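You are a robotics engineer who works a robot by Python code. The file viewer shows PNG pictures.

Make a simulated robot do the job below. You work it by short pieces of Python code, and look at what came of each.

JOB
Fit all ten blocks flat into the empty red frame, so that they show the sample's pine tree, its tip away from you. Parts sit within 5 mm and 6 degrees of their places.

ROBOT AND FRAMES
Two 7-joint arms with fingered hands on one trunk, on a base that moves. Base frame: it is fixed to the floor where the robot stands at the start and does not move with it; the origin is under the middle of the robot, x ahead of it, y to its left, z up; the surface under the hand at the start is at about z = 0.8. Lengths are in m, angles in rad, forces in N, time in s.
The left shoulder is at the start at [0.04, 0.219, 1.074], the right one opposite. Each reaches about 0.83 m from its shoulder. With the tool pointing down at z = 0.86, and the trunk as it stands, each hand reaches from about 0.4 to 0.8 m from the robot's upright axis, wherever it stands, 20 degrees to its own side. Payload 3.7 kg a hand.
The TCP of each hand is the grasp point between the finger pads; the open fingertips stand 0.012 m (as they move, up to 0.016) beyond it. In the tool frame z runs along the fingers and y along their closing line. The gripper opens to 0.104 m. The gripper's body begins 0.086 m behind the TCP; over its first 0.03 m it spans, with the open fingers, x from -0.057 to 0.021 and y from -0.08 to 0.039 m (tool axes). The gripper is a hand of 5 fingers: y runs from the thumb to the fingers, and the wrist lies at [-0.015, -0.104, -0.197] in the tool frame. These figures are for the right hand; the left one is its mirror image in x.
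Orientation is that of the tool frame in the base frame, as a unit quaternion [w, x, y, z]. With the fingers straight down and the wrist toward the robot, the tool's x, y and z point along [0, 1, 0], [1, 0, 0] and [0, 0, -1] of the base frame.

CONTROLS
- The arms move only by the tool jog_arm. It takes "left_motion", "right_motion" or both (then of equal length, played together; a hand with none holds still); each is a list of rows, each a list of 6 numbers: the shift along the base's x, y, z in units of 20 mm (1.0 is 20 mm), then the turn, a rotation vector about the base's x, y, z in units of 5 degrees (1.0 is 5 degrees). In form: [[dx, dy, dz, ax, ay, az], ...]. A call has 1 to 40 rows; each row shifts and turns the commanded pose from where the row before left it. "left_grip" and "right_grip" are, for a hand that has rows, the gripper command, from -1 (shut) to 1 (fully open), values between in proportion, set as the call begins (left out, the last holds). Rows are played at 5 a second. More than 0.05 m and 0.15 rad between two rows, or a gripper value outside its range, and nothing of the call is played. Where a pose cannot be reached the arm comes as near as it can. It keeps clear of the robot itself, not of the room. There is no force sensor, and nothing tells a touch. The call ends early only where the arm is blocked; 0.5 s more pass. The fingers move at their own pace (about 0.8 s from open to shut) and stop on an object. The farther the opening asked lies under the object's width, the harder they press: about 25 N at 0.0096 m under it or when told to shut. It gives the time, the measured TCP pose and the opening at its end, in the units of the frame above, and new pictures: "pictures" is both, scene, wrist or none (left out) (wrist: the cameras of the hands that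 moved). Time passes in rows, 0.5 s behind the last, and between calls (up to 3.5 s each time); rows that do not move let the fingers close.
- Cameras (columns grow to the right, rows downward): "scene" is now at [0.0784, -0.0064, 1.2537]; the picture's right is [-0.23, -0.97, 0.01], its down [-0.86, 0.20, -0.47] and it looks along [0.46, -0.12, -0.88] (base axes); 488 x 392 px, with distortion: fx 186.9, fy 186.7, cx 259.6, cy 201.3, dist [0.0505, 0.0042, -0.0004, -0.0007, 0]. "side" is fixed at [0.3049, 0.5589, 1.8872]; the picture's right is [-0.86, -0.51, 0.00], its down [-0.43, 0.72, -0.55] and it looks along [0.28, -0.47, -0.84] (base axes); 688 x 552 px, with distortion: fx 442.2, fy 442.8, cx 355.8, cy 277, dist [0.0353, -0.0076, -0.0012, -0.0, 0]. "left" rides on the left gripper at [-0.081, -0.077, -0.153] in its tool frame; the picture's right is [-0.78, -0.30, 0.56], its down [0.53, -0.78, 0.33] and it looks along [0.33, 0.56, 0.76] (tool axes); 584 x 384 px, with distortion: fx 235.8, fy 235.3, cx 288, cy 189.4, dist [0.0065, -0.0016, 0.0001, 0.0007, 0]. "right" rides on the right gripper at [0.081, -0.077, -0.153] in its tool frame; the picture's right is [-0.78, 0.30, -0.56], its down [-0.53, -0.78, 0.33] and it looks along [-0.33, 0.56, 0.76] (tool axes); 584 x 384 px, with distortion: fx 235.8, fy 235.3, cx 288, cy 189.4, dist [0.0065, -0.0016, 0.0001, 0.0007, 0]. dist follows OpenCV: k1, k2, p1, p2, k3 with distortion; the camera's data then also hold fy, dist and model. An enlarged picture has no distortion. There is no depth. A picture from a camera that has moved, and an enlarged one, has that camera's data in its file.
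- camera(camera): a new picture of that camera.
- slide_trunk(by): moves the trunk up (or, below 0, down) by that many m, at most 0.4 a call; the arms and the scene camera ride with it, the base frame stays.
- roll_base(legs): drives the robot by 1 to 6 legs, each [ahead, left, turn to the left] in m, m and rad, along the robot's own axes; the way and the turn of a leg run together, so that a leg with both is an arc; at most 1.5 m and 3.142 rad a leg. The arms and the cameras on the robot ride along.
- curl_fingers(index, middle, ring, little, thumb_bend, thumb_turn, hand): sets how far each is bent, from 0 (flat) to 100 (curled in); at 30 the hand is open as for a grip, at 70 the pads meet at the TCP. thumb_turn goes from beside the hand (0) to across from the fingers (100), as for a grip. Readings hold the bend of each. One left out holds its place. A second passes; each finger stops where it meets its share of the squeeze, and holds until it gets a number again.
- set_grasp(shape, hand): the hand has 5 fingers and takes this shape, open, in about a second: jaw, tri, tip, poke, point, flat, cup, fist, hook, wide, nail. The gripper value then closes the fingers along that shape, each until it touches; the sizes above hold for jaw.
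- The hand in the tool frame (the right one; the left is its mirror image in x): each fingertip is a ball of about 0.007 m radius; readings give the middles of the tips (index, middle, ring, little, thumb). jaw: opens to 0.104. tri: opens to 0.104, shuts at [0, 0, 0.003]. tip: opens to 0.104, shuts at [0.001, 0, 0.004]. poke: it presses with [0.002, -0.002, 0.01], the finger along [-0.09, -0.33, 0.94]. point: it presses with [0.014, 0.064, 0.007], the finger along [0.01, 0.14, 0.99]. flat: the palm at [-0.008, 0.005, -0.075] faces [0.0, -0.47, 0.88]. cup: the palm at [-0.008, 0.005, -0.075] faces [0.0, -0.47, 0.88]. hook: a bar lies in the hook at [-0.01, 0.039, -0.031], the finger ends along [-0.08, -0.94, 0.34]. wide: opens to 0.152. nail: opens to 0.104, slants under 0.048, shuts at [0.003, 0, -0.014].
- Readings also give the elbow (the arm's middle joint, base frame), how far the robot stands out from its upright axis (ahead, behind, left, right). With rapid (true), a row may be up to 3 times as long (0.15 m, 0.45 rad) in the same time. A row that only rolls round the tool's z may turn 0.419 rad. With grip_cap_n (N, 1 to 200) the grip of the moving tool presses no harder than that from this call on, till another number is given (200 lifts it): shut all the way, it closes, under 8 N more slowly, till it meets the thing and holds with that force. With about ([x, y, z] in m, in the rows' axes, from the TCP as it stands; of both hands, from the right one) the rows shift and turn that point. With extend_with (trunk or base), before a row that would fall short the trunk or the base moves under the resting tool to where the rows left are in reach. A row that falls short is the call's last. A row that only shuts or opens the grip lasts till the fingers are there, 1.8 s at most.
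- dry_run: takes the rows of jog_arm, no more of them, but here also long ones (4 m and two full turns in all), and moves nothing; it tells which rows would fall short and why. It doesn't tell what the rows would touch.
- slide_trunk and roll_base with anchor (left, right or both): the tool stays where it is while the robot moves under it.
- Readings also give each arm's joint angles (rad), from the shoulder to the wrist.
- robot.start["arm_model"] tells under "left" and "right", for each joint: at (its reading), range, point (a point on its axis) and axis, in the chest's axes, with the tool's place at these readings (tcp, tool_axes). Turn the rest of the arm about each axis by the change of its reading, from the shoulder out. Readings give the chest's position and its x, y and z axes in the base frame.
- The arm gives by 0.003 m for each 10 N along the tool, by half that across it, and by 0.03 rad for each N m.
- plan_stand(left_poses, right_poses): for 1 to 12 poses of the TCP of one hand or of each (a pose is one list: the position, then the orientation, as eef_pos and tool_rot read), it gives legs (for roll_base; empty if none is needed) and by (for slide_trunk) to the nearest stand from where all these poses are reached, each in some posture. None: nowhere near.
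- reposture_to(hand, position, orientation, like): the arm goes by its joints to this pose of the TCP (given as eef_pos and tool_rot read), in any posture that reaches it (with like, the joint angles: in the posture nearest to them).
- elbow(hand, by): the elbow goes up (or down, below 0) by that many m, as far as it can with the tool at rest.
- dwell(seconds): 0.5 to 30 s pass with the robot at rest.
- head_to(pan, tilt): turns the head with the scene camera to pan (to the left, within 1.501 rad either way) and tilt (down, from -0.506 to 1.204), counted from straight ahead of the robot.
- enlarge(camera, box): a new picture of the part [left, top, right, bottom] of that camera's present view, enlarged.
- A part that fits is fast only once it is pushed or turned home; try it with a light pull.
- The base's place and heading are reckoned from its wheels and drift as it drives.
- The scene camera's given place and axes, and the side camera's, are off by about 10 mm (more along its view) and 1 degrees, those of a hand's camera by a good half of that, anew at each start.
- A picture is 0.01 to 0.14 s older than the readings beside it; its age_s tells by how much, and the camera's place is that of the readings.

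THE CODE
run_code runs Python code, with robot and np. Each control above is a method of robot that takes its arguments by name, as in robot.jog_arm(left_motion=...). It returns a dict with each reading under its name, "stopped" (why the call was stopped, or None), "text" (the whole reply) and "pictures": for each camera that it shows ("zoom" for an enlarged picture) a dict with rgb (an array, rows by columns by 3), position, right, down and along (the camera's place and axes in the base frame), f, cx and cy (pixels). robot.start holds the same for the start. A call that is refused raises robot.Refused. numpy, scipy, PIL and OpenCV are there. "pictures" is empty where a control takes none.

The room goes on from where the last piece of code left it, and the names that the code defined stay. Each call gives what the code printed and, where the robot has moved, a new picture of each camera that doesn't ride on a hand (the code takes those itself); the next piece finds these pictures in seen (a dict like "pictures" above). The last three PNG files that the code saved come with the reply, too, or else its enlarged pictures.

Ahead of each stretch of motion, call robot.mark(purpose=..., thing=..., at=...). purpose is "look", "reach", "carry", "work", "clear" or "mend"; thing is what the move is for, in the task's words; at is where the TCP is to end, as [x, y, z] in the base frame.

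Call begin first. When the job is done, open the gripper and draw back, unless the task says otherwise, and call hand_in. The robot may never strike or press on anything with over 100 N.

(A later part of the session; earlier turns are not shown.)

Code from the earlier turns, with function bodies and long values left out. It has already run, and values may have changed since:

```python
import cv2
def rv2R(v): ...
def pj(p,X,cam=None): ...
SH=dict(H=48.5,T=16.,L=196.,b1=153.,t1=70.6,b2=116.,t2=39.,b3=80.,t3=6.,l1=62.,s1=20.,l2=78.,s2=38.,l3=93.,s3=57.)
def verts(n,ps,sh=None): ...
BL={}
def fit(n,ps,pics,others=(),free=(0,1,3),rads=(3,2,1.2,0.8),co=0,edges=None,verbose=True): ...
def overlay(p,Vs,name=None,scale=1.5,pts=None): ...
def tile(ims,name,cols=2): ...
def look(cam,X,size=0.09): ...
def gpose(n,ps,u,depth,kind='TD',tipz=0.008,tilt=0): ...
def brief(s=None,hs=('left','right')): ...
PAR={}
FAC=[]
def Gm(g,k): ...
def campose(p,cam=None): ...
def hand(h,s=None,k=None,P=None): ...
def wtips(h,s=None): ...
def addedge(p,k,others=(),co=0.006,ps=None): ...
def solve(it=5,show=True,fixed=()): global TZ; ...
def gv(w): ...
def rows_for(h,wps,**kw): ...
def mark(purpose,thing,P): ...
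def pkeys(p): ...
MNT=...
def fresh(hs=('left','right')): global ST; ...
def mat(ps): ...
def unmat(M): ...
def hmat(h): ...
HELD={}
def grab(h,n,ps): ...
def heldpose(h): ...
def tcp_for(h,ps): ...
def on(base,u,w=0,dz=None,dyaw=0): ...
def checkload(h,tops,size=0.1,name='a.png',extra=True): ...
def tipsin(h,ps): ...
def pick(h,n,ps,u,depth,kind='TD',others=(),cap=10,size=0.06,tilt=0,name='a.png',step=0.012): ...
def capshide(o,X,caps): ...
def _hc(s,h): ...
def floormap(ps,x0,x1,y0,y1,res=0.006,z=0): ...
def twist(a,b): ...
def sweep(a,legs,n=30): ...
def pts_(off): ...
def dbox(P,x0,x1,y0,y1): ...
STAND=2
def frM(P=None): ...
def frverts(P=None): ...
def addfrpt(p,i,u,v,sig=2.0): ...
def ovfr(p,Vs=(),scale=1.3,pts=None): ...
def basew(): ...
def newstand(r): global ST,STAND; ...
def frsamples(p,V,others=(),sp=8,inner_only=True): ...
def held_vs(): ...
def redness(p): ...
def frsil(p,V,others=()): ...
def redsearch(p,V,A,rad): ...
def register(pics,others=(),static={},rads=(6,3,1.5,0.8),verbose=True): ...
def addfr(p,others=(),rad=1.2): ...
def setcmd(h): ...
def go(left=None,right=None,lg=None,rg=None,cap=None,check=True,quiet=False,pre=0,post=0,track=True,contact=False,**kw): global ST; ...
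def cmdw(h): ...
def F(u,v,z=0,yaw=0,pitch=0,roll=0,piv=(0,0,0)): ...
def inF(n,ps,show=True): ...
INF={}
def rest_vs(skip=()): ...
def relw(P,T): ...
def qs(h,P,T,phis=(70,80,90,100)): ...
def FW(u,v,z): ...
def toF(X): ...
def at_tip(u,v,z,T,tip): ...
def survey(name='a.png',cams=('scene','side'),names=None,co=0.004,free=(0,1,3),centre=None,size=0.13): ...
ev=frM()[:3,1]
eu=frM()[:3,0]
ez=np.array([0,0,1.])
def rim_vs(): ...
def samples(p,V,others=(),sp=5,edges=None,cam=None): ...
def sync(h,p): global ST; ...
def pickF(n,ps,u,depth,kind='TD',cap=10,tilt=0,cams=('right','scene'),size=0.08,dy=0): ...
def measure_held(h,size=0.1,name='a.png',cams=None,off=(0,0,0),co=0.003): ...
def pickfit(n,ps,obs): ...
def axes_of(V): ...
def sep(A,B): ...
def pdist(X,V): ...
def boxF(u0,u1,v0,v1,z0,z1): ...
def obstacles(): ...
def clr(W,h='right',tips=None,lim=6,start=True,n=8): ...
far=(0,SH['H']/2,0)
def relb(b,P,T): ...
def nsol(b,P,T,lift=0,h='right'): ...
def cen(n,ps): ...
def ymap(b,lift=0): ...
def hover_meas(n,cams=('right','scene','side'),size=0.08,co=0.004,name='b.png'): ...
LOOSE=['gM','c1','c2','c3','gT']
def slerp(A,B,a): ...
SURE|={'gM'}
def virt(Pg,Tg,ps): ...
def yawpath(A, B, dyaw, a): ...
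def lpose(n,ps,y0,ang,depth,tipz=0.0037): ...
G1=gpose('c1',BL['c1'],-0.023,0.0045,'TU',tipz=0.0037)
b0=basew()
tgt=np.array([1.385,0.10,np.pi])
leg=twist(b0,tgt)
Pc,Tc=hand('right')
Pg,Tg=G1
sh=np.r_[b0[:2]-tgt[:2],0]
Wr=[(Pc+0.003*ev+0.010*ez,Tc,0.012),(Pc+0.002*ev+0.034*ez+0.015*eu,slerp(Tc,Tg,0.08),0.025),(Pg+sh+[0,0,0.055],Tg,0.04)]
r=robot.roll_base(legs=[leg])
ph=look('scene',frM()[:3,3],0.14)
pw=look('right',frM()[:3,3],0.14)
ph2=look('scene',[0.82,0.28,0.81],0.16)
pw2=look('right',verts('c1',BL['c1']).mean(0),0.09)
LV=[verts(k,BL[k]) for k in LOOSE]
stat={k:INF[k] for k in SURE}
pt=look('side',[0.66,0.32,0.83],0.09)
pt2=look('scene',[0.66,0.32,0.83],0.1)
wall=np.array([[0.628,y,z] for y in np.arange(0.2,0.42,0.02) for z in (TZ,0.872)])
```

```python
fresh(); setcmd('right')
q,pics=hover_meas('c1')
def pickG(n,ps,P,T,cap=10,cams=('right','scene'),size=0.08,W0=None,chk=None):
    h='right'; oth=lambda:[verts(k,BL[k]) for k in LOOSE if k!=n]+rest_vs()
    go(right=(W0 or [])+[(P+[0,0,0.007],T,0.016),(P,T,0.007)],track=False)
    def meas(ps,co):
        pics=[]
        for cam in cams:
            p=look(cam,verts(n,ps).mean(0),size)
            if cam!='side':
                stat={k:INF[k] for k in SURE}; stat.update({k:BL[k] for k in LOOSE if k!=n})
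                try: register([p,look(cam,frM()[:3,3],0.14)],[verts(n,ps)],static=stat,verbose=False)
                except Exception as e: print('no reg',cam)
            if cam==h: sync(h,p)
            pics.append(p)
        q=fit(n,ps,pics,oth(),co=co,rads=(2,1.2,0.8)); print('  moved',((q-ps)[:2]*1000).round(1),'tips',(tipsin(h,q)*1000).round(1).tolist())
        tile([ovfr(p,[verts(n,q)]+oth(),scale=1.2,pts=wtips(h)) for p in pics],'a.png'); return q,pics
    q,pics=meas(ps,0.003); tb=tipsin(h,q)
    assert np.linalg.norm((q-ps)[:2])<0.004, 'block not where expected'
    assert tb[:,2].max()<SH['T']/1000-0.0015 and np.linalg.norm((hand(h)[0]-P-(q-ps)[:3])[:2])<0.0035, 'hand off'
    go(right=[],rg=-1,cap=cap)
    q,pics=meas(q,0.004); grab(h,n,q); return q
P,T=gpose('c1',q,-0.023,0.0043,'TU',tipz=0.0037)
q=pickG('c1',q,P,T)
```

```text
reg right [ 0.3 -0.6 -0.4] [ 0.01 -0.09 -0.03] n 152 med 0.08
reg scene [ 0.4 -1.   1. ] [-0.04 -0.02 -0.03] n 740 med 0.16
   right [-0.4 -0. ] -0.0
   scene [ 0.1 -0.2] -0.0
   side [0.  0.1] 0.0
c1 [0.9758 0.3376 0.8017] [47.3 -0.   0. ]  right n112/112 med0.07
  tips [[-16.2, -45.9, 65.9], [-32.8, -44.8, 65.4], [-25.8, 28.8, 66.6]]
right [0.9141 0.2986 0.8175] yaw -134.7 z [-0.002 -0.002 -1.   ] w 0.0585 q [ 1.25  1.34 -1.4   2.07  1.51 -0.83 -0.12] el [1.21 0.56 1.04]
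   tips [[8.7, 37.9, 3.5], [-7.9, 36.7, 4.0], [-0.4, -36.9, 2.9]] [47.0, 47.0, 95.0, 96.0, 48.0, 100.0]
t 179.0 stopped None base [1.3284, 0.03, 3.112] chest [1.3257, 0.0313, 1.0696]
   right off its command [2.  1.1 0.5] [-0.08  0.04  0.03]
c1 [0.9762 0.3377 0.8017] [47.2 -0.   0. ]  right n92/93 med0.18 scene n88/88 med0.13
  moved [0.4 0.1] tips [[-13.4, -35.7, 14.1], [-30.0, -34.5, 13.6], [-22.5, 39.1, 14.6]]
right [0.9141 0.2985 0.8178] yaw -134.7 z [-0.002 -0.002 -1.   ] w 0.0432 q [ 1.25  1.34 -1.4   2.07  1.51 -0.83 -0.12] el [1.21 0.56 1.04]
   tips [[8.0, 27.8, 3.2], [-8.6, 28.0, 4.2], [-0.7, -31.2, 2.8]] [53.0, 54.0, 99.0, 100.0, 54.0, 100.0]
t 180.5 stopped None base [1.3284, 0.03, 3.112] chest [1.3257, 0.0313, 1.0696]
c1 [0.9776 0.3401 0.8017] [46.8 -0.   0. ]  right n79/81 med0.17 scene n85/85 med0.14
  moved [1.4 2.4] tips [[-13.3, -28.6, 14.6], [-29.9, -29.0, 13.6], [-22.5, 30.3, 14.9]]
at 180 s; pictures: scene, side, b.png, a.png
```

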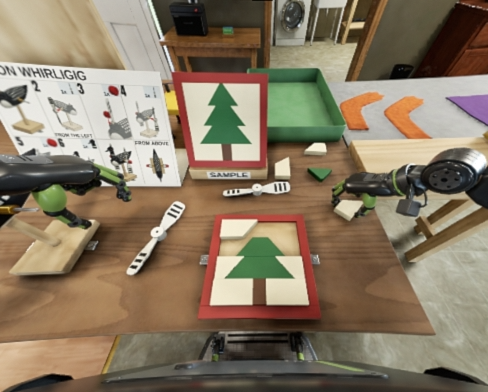

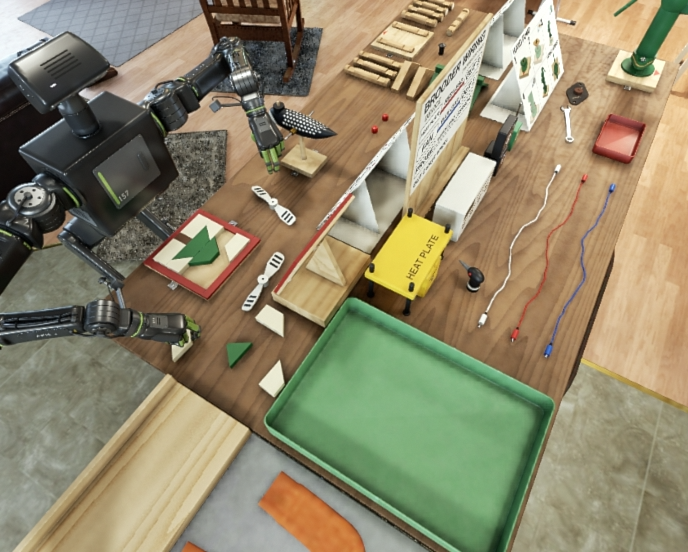

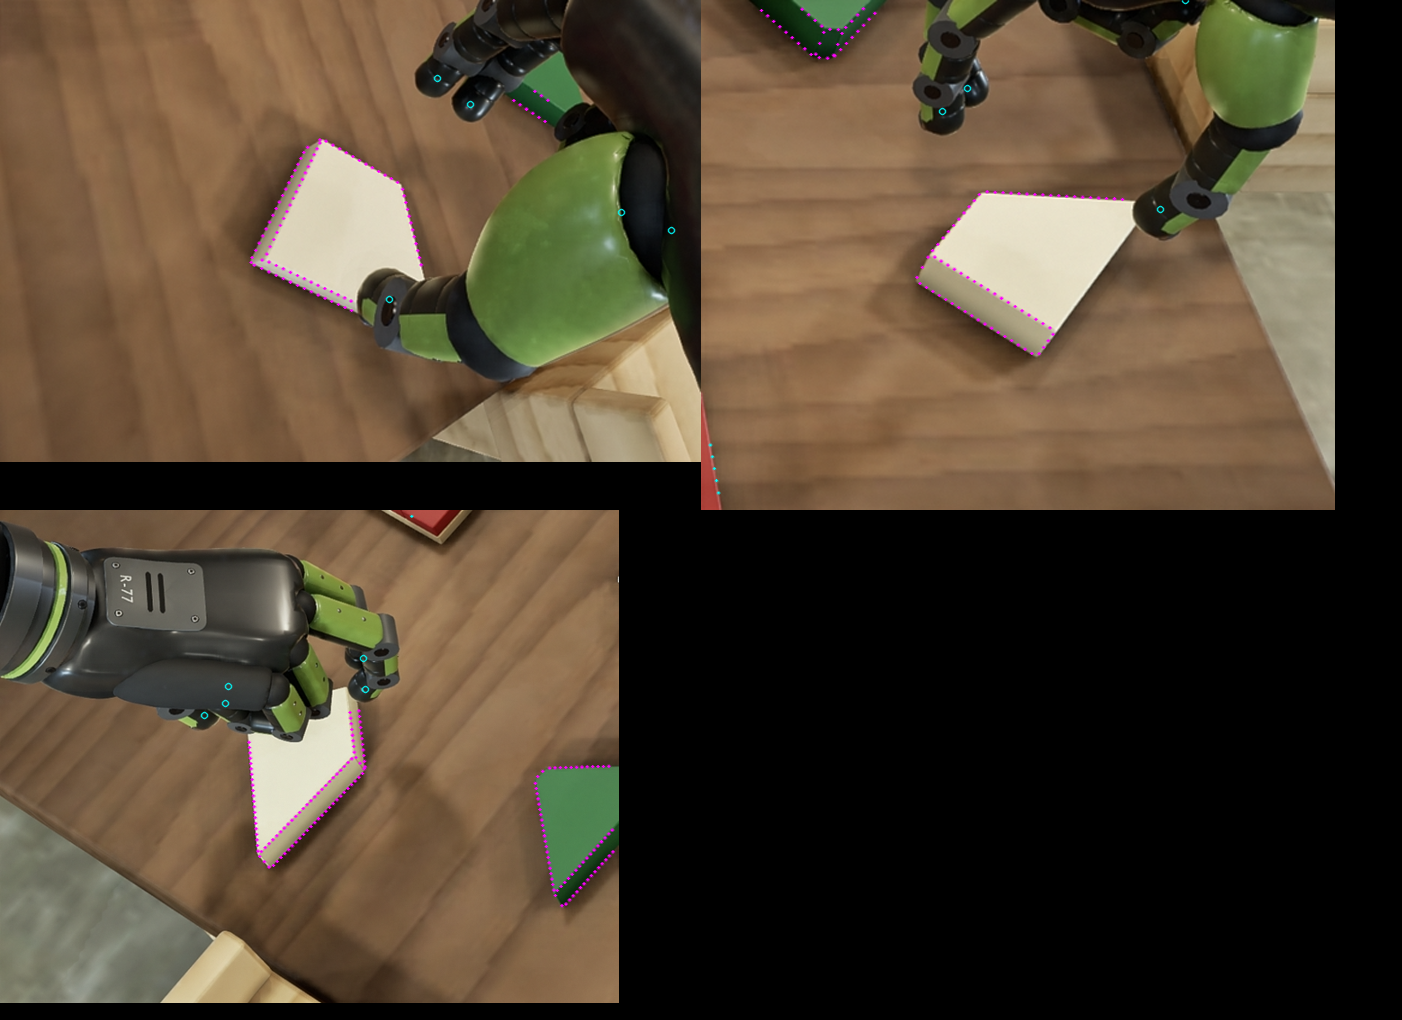

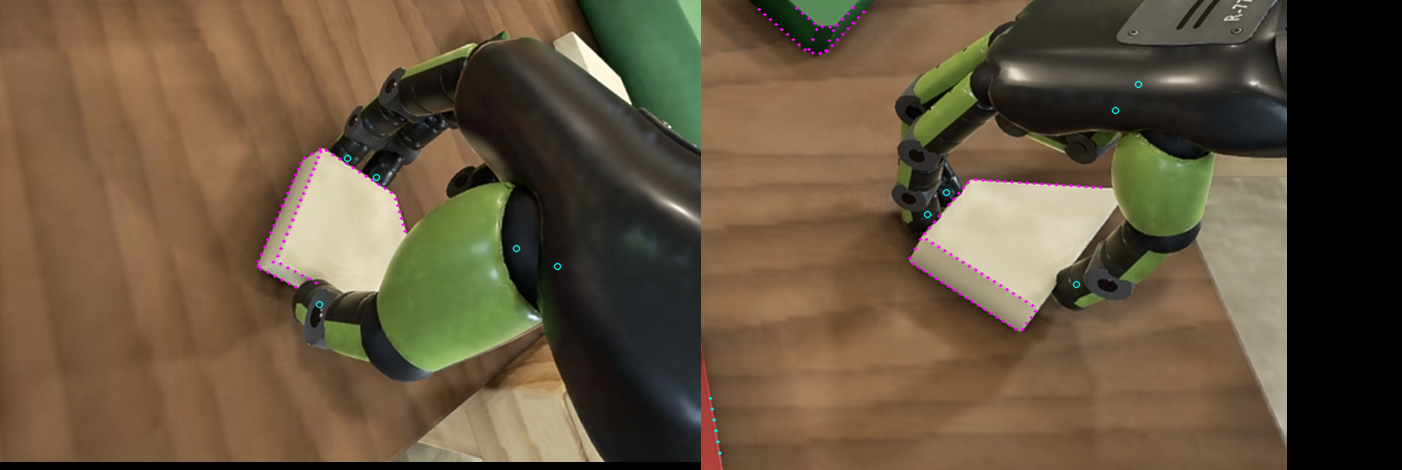

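```python
pics_open=pics; LOOSE.remove('c1')
Pc,Tc=hand('right'); P2,T2=tcp_for('right',F(99,38,30,0,-10,0,far))
W=[(Pc+[0,0,0.016],Tc,0.016),(Pc+[0.004,-0.008,0.042],yawpath(Tc,T2,133,0.1),0.03),((Pc+P2)/2+[0,0,0.032],yawpath(Tc,T2,133,0.56),0.04),(P2,T2,0.04),(*tcp_for('right',F(96,36,19,0,-11.5,0,far)),0.012),(*tcp_for('right',F(96.3,35,11,0,-11.5,0,far)),0.01)]
clr(W+[tcp_for('right',F(98,29,1,0,-11.5,0,far)),tcp_for('right',F(99.8,24,0.6,0,-11.5,0,far))])
mark('carry','cream block c1',tcp_for('right',F(99.8,24,0.6,0,-11.5,0,far))[0])
go(right=W,track=False,ang=8.5)
q,pics=measure_held('right',size=0.1)
```

```text
leg 1 
 leg 2 
 leg 3 
 leg 4 
 leg 5 blk/gM 4.7
 leg 6 blk/rimR 4.0 blk/gM 4.3
 leg 7 blk/floor 1.0 blk/gM 1.8 blk/rimR 2.3 mid/n2 2.6 idx/n2 3.7 mid/gM 4.6
 leg 8 blk/gM 0.1 blk/rimR 0.5 mid/n2 0.6 blk/floor 0.6 idx/n2 1.5 blk/n2 2.0 mid/gM 4.3
right [1.0128 0.122  0.8423] yaw -1.2 z [ 0.201 -0.01  -0.98 ] w 0.0422 q [ 1.42  0.44 -1.55  1.64  2.24 -1.82 -1.85] el [1.   0.38 1.03]
   tips [[8.0, 27.8, 3.2], [-9.4, 28.9, 3.8], [-0.7, -31.2, 2.8]] [53.0, 54.0, 100.0, 100.0, 53.0, 100.0]
t 184.8 stopped None base [1.3284, 0.03, 3.112] chest [1.3257, 0.0294, 1.0685]
   right off its command [0.4 0.6 1. ] [-0.17 -0.01  0.16]
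reg right [1.3 0.4 1.2] [-0.09 -0.02 -0.03] n 425 med 0.13
reg scene [ 0.5 -0.5  0.8] [ 0.03 -0.03 -0.03] n 990 med 0.16
c1 [1.0679 0.2005 0.8253] [-179.   -11.5   -1.3]  right n84/86 med0.19 scene n45/47 med0.21
  vs expected [-0.7 -0.1  1.1] [ 0.8 -0.  -1.4]
  c1 in frame: uvz [94.7 37.  15.8] yaw 1.0 pitch,roll [-11.5  -1.3] bottom corners [[55.8, 12.2, 19.8], [95.1, 12.9, 20.7], [94.3, 61.1, 10.9], [15.8, 59.6, 9.2]]
  tips in block [[-13.1, -29.0, 13.7], [-30.5, -30.0, 13.6], [-21.6, 30.1, 14.3]] in frame [[81.7, 11.1, 34.7], [64.3, 9.7, 34.4], [72.3, 68.9, 23.4]]
at 185 s; pictures: scene, side, a.png
```

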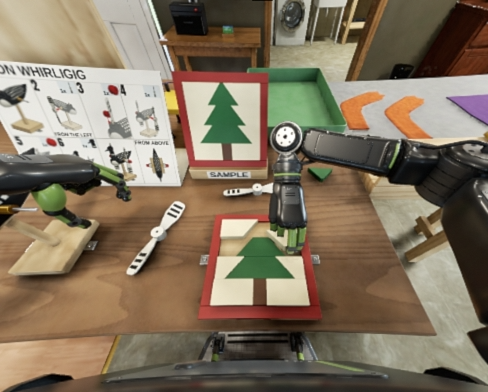

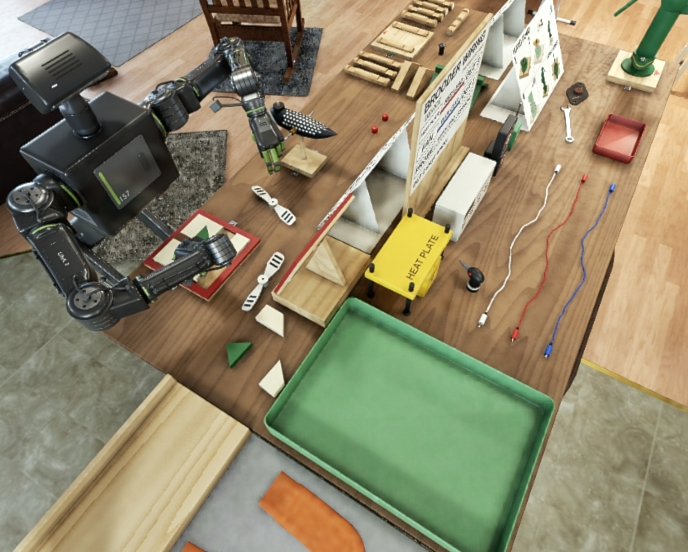

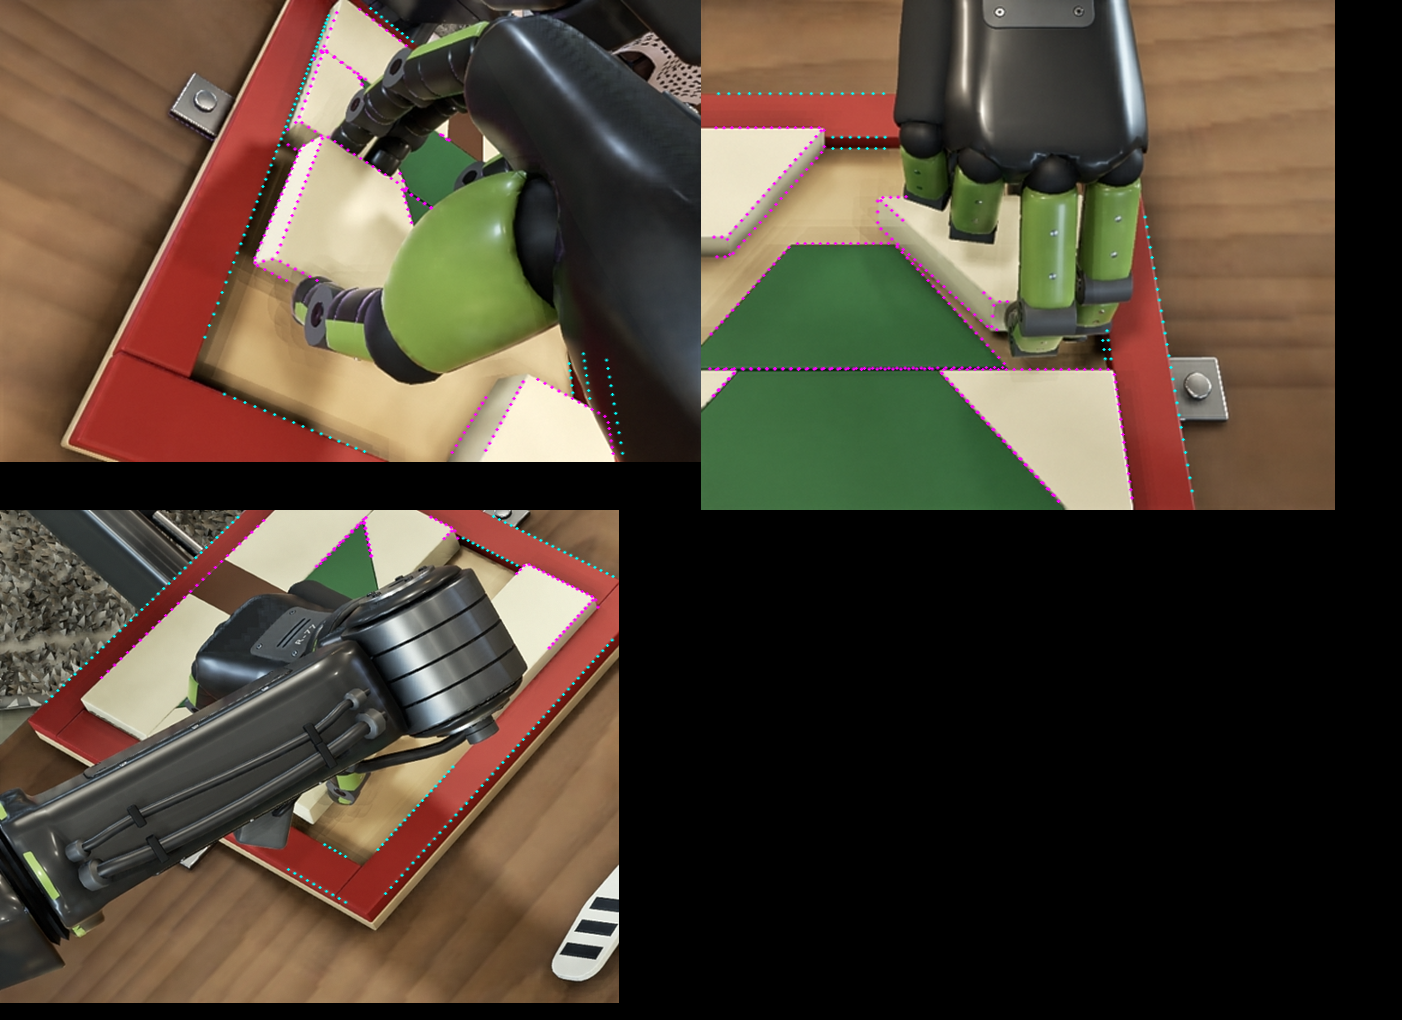

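```python
W=[(*tcp_for('right',F(97,33,3.5,0,-12,0,far)),0.008),(*tcp_for('right',F(98.6,28,1.2,0,-12,0,far)),0.006),(*tcp_for('right',F(99.5,24.3,0.9,0,-12,0,far)),0.004)]
clr(W); go(right=W,track=False,contact=True)
q,pics=measure_held('right',size=0.1)
```

```text
leg 1 blk/gM 3.1 blk/rimR 3.3 blk/floor 3.5
 leg 2 blk/floor 1.2 blk/gM 1.7 blk/rimR 1.7 mid/n2 2.5 idx/n2 2.8 mid/gM 4.6
 leg 3 blk/gM 0.0 blk/rimR 0.8 blk/floor 0.9 idx/n2 1.4 mid/n2 1.5 blk/n2 2.3 mid/gM 4.5
right [1.0226 0.1252 0.8314] yaw -2.4 z [ 0.207 -0.036 -0.978] w 0.0422 q [ 1.39  0.48 -1.54  1.68  2.23 -1.78 -1.84] el [1.01 0.38 1.02]
   tips [[8.0, 27.8, 3.2], [-9.4, 28.9, 3.8], [-0.7, -31.2, 2.8]] [53.0, 54.0, 100.0, 100.0, 53.0, 100.0]
t 185.8 stopped None base [1.3284, 0.03, 3.112] chest [1.3258, 0.0292, 1.0686]
   right off its command [-1.  -1.1 -0.9] [-0.1   0.14 -0.21]
reg right [ 3.1 -0.8  0.1] [-0.07 -0.16 -0.01] n 343 med 0.11
reg scene [ 1.1 -0.3  0.8] [ 0.05 -0.08  0.04] n 1025 med 0.17
c1 [1.0782 0.2037 0.8163] [180.  -11.1   0.2]  right n76/79 med0.14 scene n19/20 med0.18
  vs expected [-0.4  0.   0.1] [0.2 0.7 0.3]
  c1 in frame: uvz [97.9 26.8  6.8] yaw -0.0 pitch,roll [-11.1   0.2] bottom corners [[58.6, 2.7, 11.6], [97.9, 2.7, 11.5], [97.9, 50.9, 2.1], [19.4, 51.0, 2.3]]
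  tips in block [[-13.3, -29.1, 13.9], [-30.7, -30.1, 13.7], [-21.5, 30.0, 13.7]] in frame [[84.7, 0.9, 26.0], [67.3, -0.1, 26.1], [76.5, 58.8, 14.5]]
at 186 s; pictures: scene, side, a.png
```

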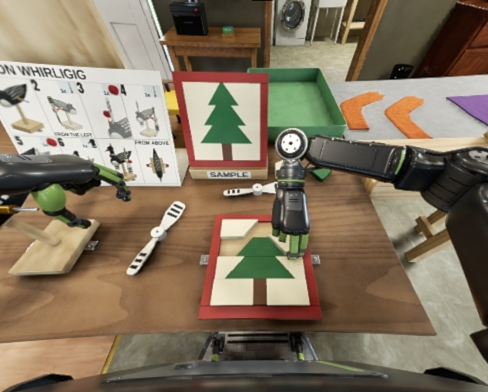

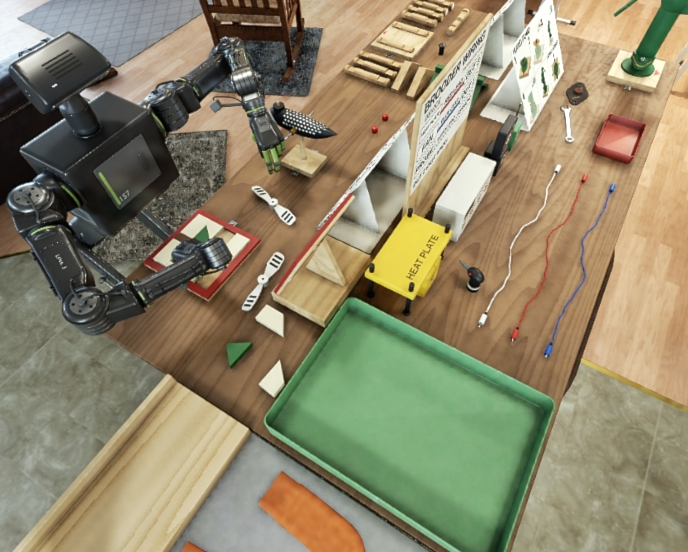

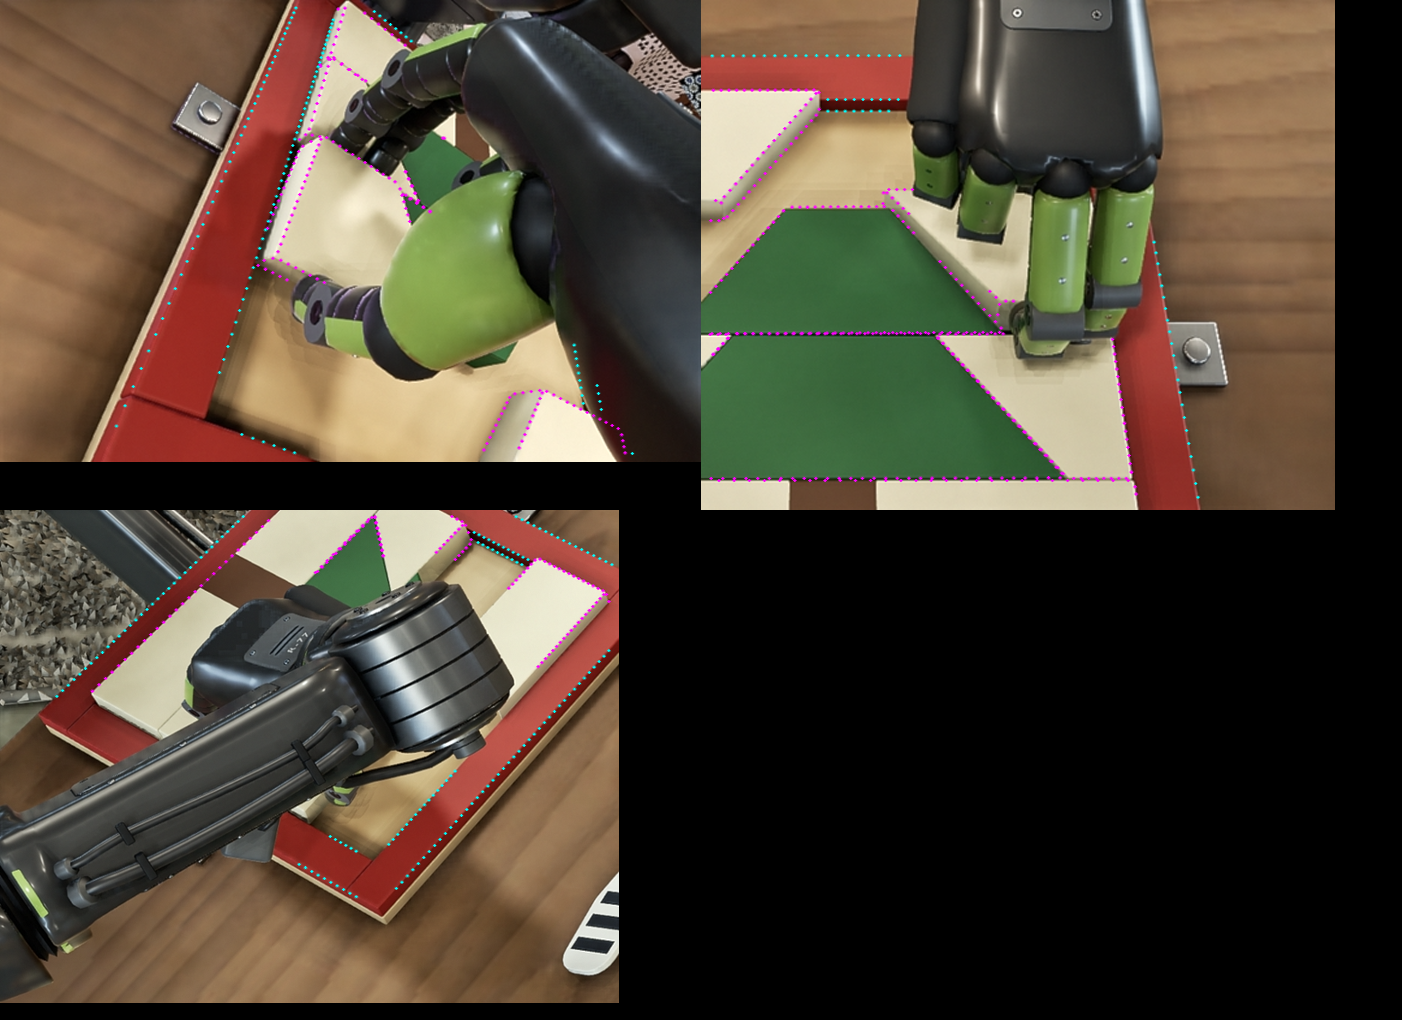

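```python
mark('clear','cream block c1',hand('right')[0])
go(right=[],rg=gv(0.056)); HELD.pop('right'); INF['c1']=F(98,27,0)
pics=survey('a.png',cams=('right','scene'),names=['c1','gM'],co=0.004,centre=FW(55,25,15),size=0.1,free=range(6)); sync('right',pics[0]); inF('c1',INF['c1']); print(toF(wtips('right')[[0,1,4]]).round(1))
```

```text
right [1.0226 0.1251 0.8315] yaw -2.3 z [ 0.208 -0.037 -0.978] w 0.0574 q [ 1.39  0.48 -1.54  1.68  2.23 -1.79 -1.84] el [1.01 0.38 1.02]
   tips [[9.2, 35.2, 3.9], [-8.5, 35.4, 3.7], [-0.1, -36.3, 3.0]] [48.0, 48.0, 97.0, 98.0, 47.0, 100.0]
t 187.1 stopped None base [1.3284, 0.03, 3.112] chest [1.3258, 0.0292, 1.0686]
reg right [ 5.6 -1.6 -1.4] [-0.   -1.    0.01] n 113 med 0.19
reg scene [0.  0.2 0.5] [ 0.1   0.01 -0.03] n 224 med 0.07
  c1 u 98.8 v 29.6 z 0.9 yaw 1.8 [-0.1 -0.8]
  gM u 3.5 v 21.5 z 2.4 yaw 1.6 [-2.5  3.2]
  c1 in frame: uvz [98.8 29.6  0.9] yaw 1.8 pitch,roll [-0.1 -0.8] bottom corners [[60.3, 3.8, 0.4], [99.6, 5.0, 1.0], [98.0, 54.1, 0.9], [19.6, 51.6, -0.3]]
[[87.2 -6.1 28. ]
 [69.5 -6.1 28.5]
 [78.1 64.2 14.7]]
at 187 s; pictures: scene, side, a.png
```

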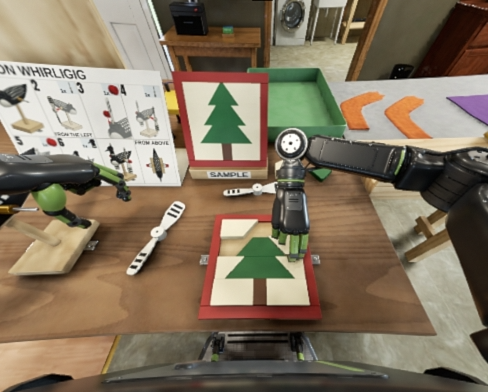

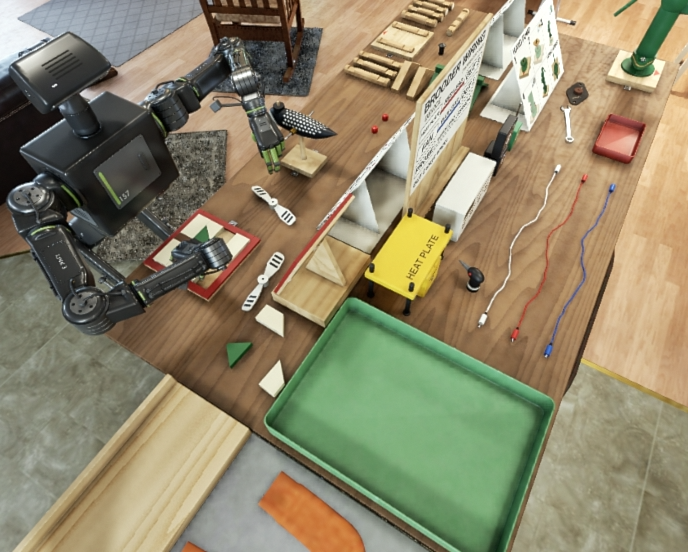

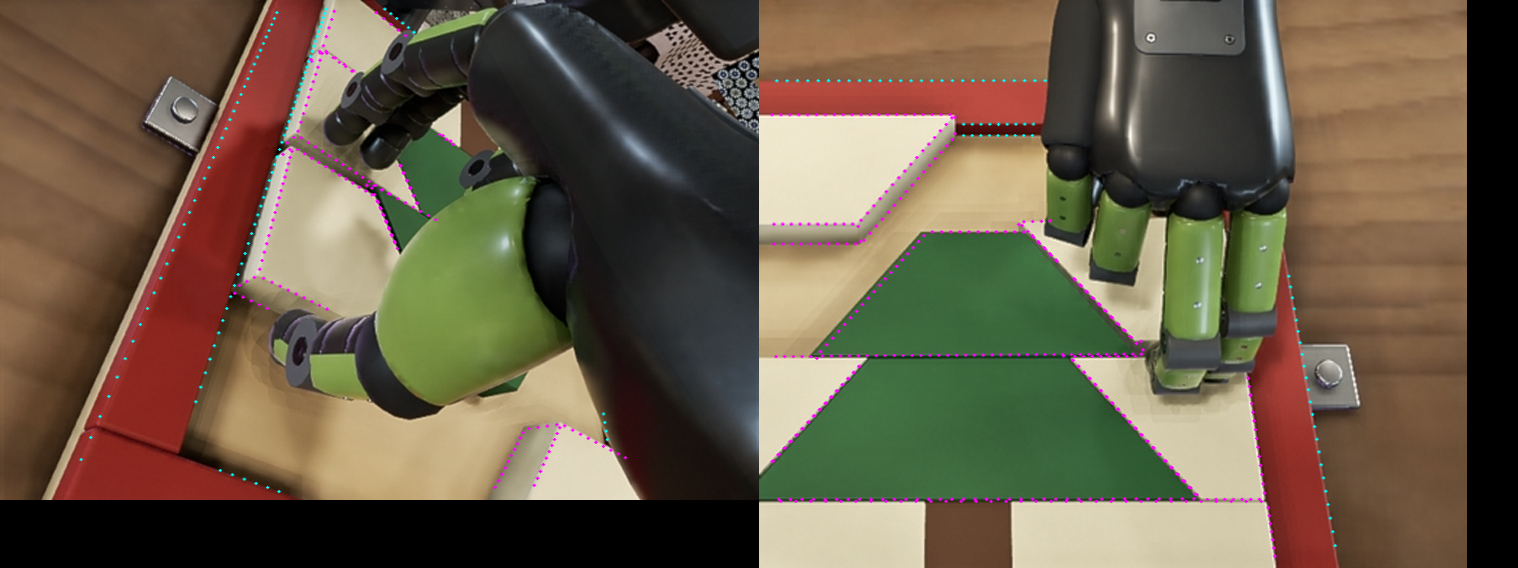

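```python
INF['gM']=F(2.2,23.5,0,0.1); INF['c1']=F(98.8,29.6,0,1.8)
def survey2(name='a.png',cams=('right','scene'),names=(),co=0.002,free=(0,1,3),centre=None,size=0.1):
    pics=[]; c_=frM()[:3,3] if centre is None else centre
    for cam in cams:
        p=look(cam,c_,size)
        if cam!='side':
            stat={k:v for k,v in INF.items() if k in SURE and k not in names}
            register([p,look(cam,frM()[:3,3],0.15)],held_vs()+rest_vs(stat),static=stat,rads=(4,2.5,1.5,0.8))
        if cam=='right': sync('right',p)
        pics.append(p)
    for it in range(2):
        for n in names:
            try: INF[n]=fit(n,INF[n],pics,rest_vs([n])+held_vs(),co=co if it==0 else 0,free=free,rads=(1.5,1,0.7) if it==0 else (0.8,0.6),verbose=False)
            except Exception as e: print(n,'not seen')
    for n in names:
        q,_=inF(n,INF[n],False); print('  %s u %.1f v %.1f z %.1f yaw %.1f'%(n,*(q[:3]*1000),(np.degrees(q[3])-90+180)%360-180),np.degrees(q[4:]).round(1) if len(free)>3 else '')
    print('  tips',toF(wtips('right')[[0,1,4]]).round(1).tolist())
    tile([ovfr(p,rest_vs()+held_vs(),scale={'side':1.0,'scene':1.45}.get(p['cam'],1.3)) for p in pics],name); return pics
pics=survey2('b.png',names=['c1'],centre=FW(55,25,15))
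Pc,Tc=hand('right'); tv=toF(wtips('right')[4])[1]; P1=Pc+(53.2-tv)/1000*ev-0.001*ez-0.001*eu
mark('work','cream block c1',P1)
go(right=[(P1,Tc,0.004)],track=False,contact=True)
INF['c1']=F(99.5,23.5,0)
pics=survey2('a.png',names=['c1','gM'],centre=FW(55,25,15),co=0.0015)
```

```text
reg right [ 2.3 -0.9 -0. ] [-0.07 -0.06 -0.08] n 444 med 0.20
reg scene [ 1.3 -0.5  1. ] [ 0.01 -0.11  0.05] n 1103 med 0.16
  c1 u 98.1 v 29.7 z 0.0 yaw 1.4 
  tips [[86.1, -6.4, 26.8], [68.4, -6.3, 27.5], [77.4, 63.9, 13.1]]
right [1.0325 0.1244 0.8322] yaw -2.3 z [ 0.207 -0.036 -0.978] w 0.0576 q [ 1.38  0.48 -1.54  1.72  2.23 -1.77 -1.82] el [1.01 0.39 1.01]
   tips [[9.2, 35.2, 3.9], [-8.5, 35.4, 3.7], [-0.1, -36.9, 3.3]] [48.0, 48.0, 95.0, 96.0, 47.0, 100.0]
t 188.3 stopped None base [1.3284, 0.03, 3.112] chest [1.3257, 0.0292, 1.0686]
   right off its command [-2.5 -0.2  0.8] [-0.06  0.08 -0.14]
reg right [2.3 0.  0.9] [-0.19 -0.07 -0.04] n 342 med 0.18
reg scene [ 0.7 -0.7  0.9] [ 0.02 -0.04  0.01] n 933 med 0.13
  c1 u 99.4 v 23.2 z 0.0 yaw -0.3 
  gM u 1.7 v 23.7 z 0.0 yaw -0.0 
  tips [[84.7, -16.0, 26.2], [67.1, -15.9, 26.9], [76.1, 54.8, 12.2]]
at 188 s; pictures: scene, side, b.png, a.png
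```

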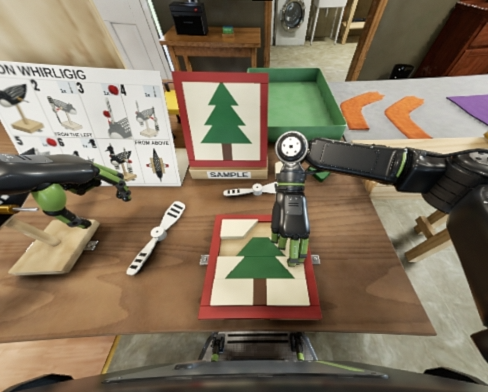

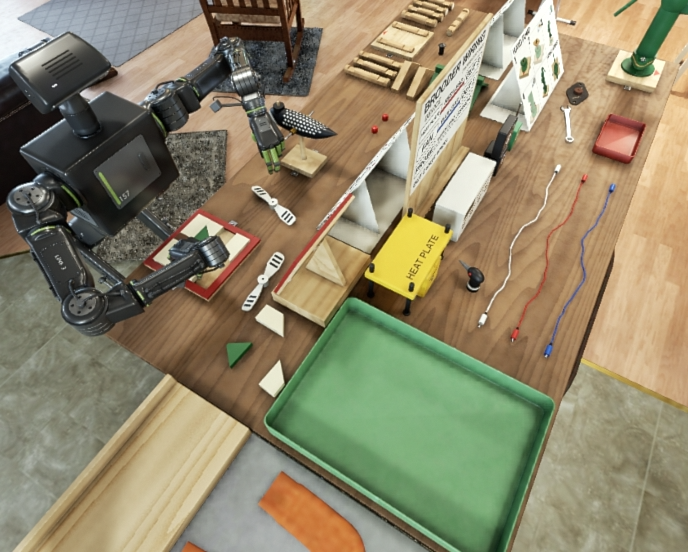

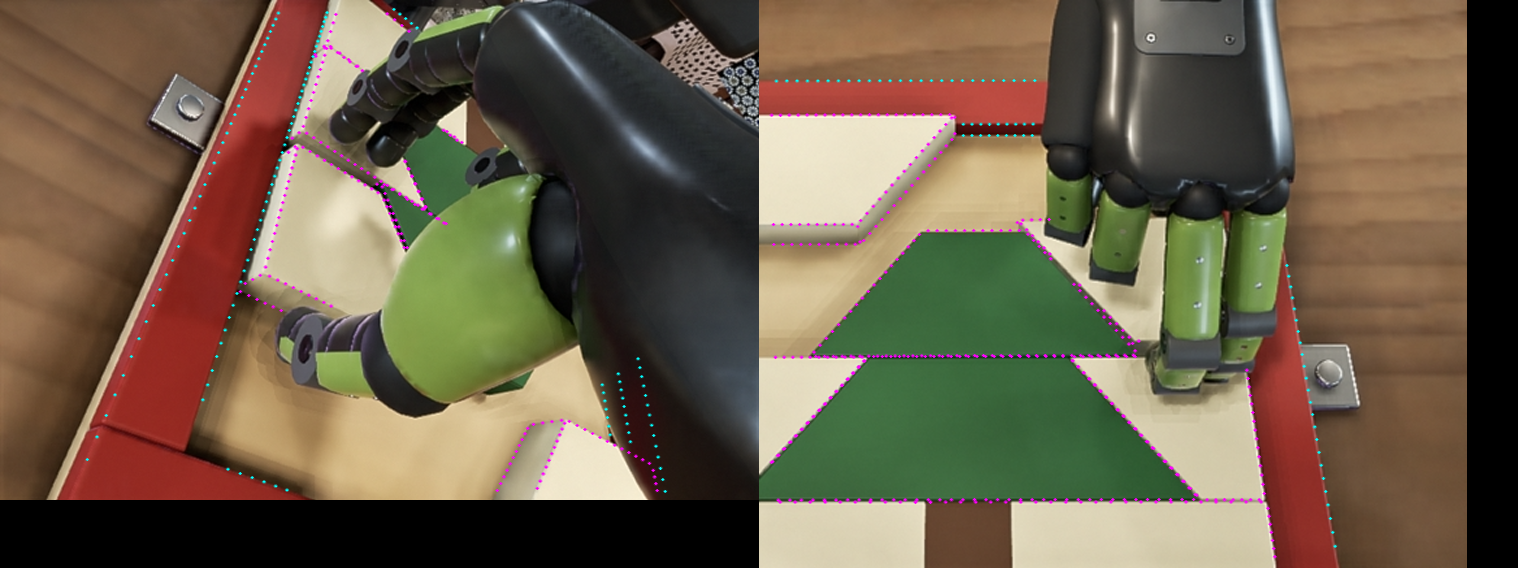

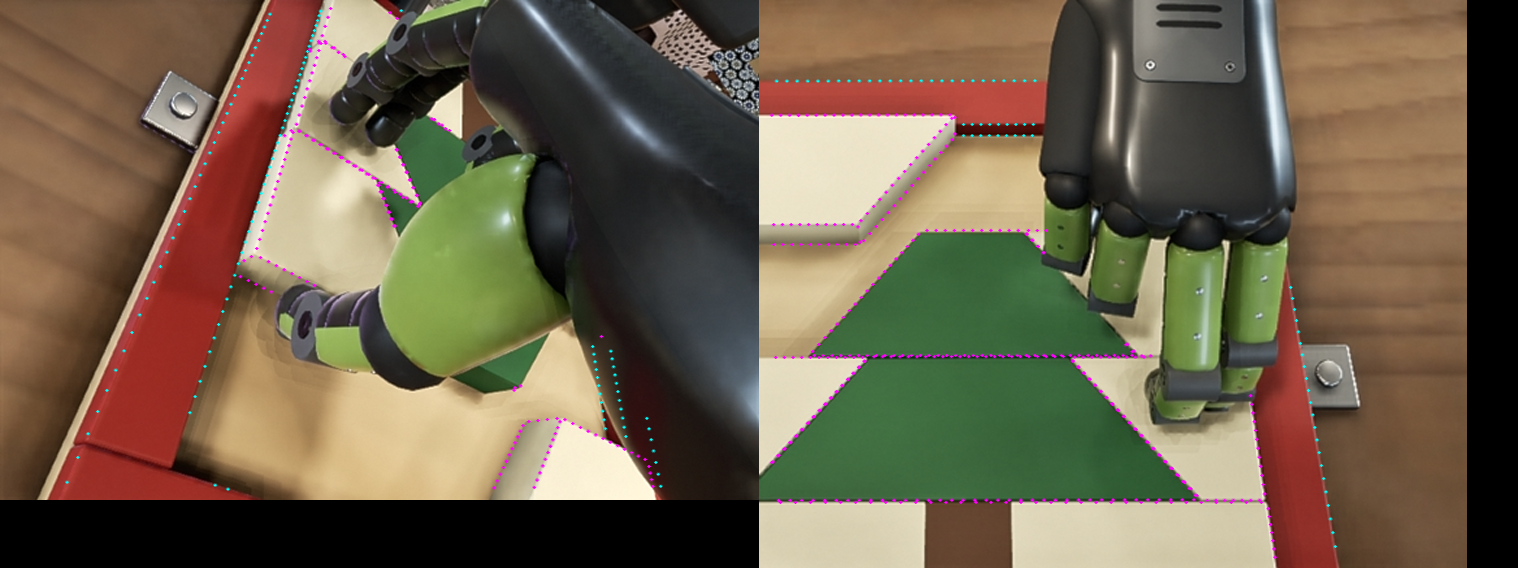

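```python
SURE|={'c1'}
p_w,p_h,p_s=pics_open
# hand pose of that moment from the registered wrist view
v=PAR[pkeys(p_w)[-1]]; campose(p_w); Rr=p_w['_R']@rv2R(v[3:])@MNT['right'][1].T; Pr=p_w['position']+p_w['_R']@v[:3]-Rr@MNT['right'][0]
Rg,tg=Gm(PAR[('G',STAND)],STAND); Pw_,Rw_=Rg@Pr+tg,Rg@Rr
ims=[]
for p,xs in ((p_s,(-0.016,)),(p_h,(0.0,))):
    s=3; im=cv2.resize(np.ascontiguousarray(p['rgb']).astype(np.uint8),None,fx=s,fy=s,interpolation=cv2.INTER_CUBIC); c=pj(p,Pw_+Rw_@[-0.008,0.045,-0.03])[0]*s
    for x in xs:
        for y in (40,50,60,70):
            a,b=(pj(p,[Pw_+Rw_@[x,y/1000,z] for z in (0.01,-0.07)])+.5)*s-.5; cv2.line(im,tuple(int(t) for t in a),tuple(int(t) for t in b),(0,255,255),1,cv2.LINE_AA); cv2.putText(im,str(y),tuple(int(t) for t in a),0,0.5,(255,255,0),1)
        for z in (0,-20,-40,-60):
            a,b=(pj(p,[Pw_+Rw_@[x,y,z/1000] for y in (0.03,0.075)])+.5)*s-.5; cv2.line(im,tuple(int(t) for t in a),tuple(int(t) for t in b),(255,0,255),1,cv2.LINE_AA); cv2.putText(im,str(z),tuple(int(t) for t in b),0,0.5,(255,255,0),1)
    x0,y0=int(max(0,c[0]-330)),int(max(0,c[1]-330)); ims.append(im[y0:y0+660,x0:x0+660])
tile(ims,'a.png')
```

```text
at 188 s; pictures: a.png
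```

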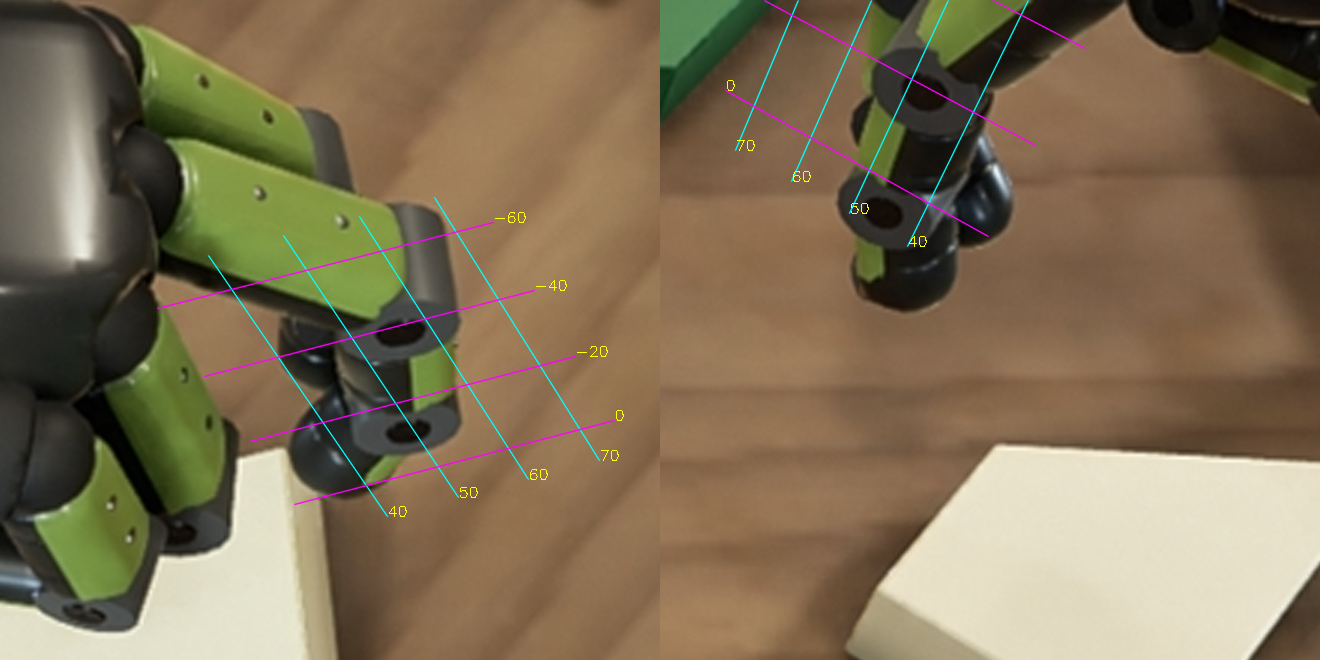

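```python
Pg,Tg=gpose('c3',BL['c3'],0.0235,0.0033,'TU',tipz=0.0037)
OFF=0.059-(0.0246+0.0095); Pg3=Pg-OFF*Tg[:,1]
Pc,Tc=hand('right'); Ph=Pg3-0.006*Tg[:,1]+[0,0,0.024]; Ph2=Ph+[0.03,-0.005,0.025]
P1=Pc+0.006*ev+0.012*ez; P2=Pc+0.03*ev+0.04*ez+0.01*eu
W=[(P1,Tc,0.014),(P2,yawpath(Tc,Tg,-185,0.07),0.03),((P2+Ph2)/2+[0,0.02,0.02],yawpath(Tc,Tg,-185,0.53),0.04),(Ph2,Tg,0.04),(Ph,Tg,0.02)]
tips_open=[[0.006,0.059,0.003],[-0.011,0.059,0.004],[0,-0.06,0.002]]
clr(W,tips=tips_open); print(Pg3,Ph); print(len(rows_for('right',W,ang=8.5)))
mark('reach','cream block c3',Pg3)
go(right=W,rg=1.0,track=False,ang=8.5)
pics=survey2('a.png',cams=('scene','side'),names=list(INF),co=0,size=0.13)
q,pics=hover_meas('c3')
```

```text
leg 1 th/floor 3.2
 leg 2 
 leg 3 
 leg 4 
 leg 5 
[0.70700244 0.32780616 0.81919075] [0.71297721 0.32725659 0.84319075]
27
right [0.6683 0.2808 0.8413] yaw 173.0 z [ 0.002  0.003 -1.   ] w 0.0998 q [ 1.64  0.62 -1.8   1.24  1.19 -0.95  0.9 ] el [1.02 0.43 1.08]
   tips [[8.7, 58.7, 2.3], [-8.6, 58.7, 3.7], [1.2, -58.9, 1.5]] [30.0, 30.0, 95.0, 96.0, 9.0, 97.0]
t 194.4 stopped None base [1.3284, 0.03, 3.112] chest [1.3256, 0.0298, 1.0684]
   right off its command [ 0.3 -2.3 -0.3] [ 0.25 -0.41 -0.  ]
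reg scene [-0.2  0.   0.6] [ 0.09  0.03 -0.05] n 470 med 0.05
  bar u -0.3 v -75.7 z 0.0 yaw -0.1 
  gB u 0.0 v -25.7 z 0.0 yaw -0.2 
  n3 u -100.0 v 75.3 z 0.0 yaw 0.0 
  n2 u 98.7 v -25.6 z 0.0 yaw 0.3 
  n1 u -99.0 v -26.1 z 0.0 yaw 0.0 
  gM u 1.6 v 23.6 z 0.0 yaw 0.0 
  c1 u 100.3 v 23.3 z 0.0 yaw 0.3 
  tips [[219.0, 448.3, 29.3], [236.2, 446.7, 28.0], [216.0, 330.5, 30.4]]
reg right [0. 0. 0.] [0. 0. 0.] n 0 med nan
reg scene [ 0.2 -0.9  1.1] [-0.02 -0.01 -0.04] n 777 med 0.10
   right [-0.9  0.4] -0.1
   scene [ 0.9 -0.4] 0.0
   side [0.2 2.8] -0.2
c3 [0.6835 0.3539 0.8017] [-5.4 -0.   0. ]  right n152/152 med0.07
  tips [[31.8, -24.0, 37.1], [14.5, -24.1, 35.8], [23.7, 93.5, 38.2]]
at 194 s; pictures: scene, side, a.png, b.png
```

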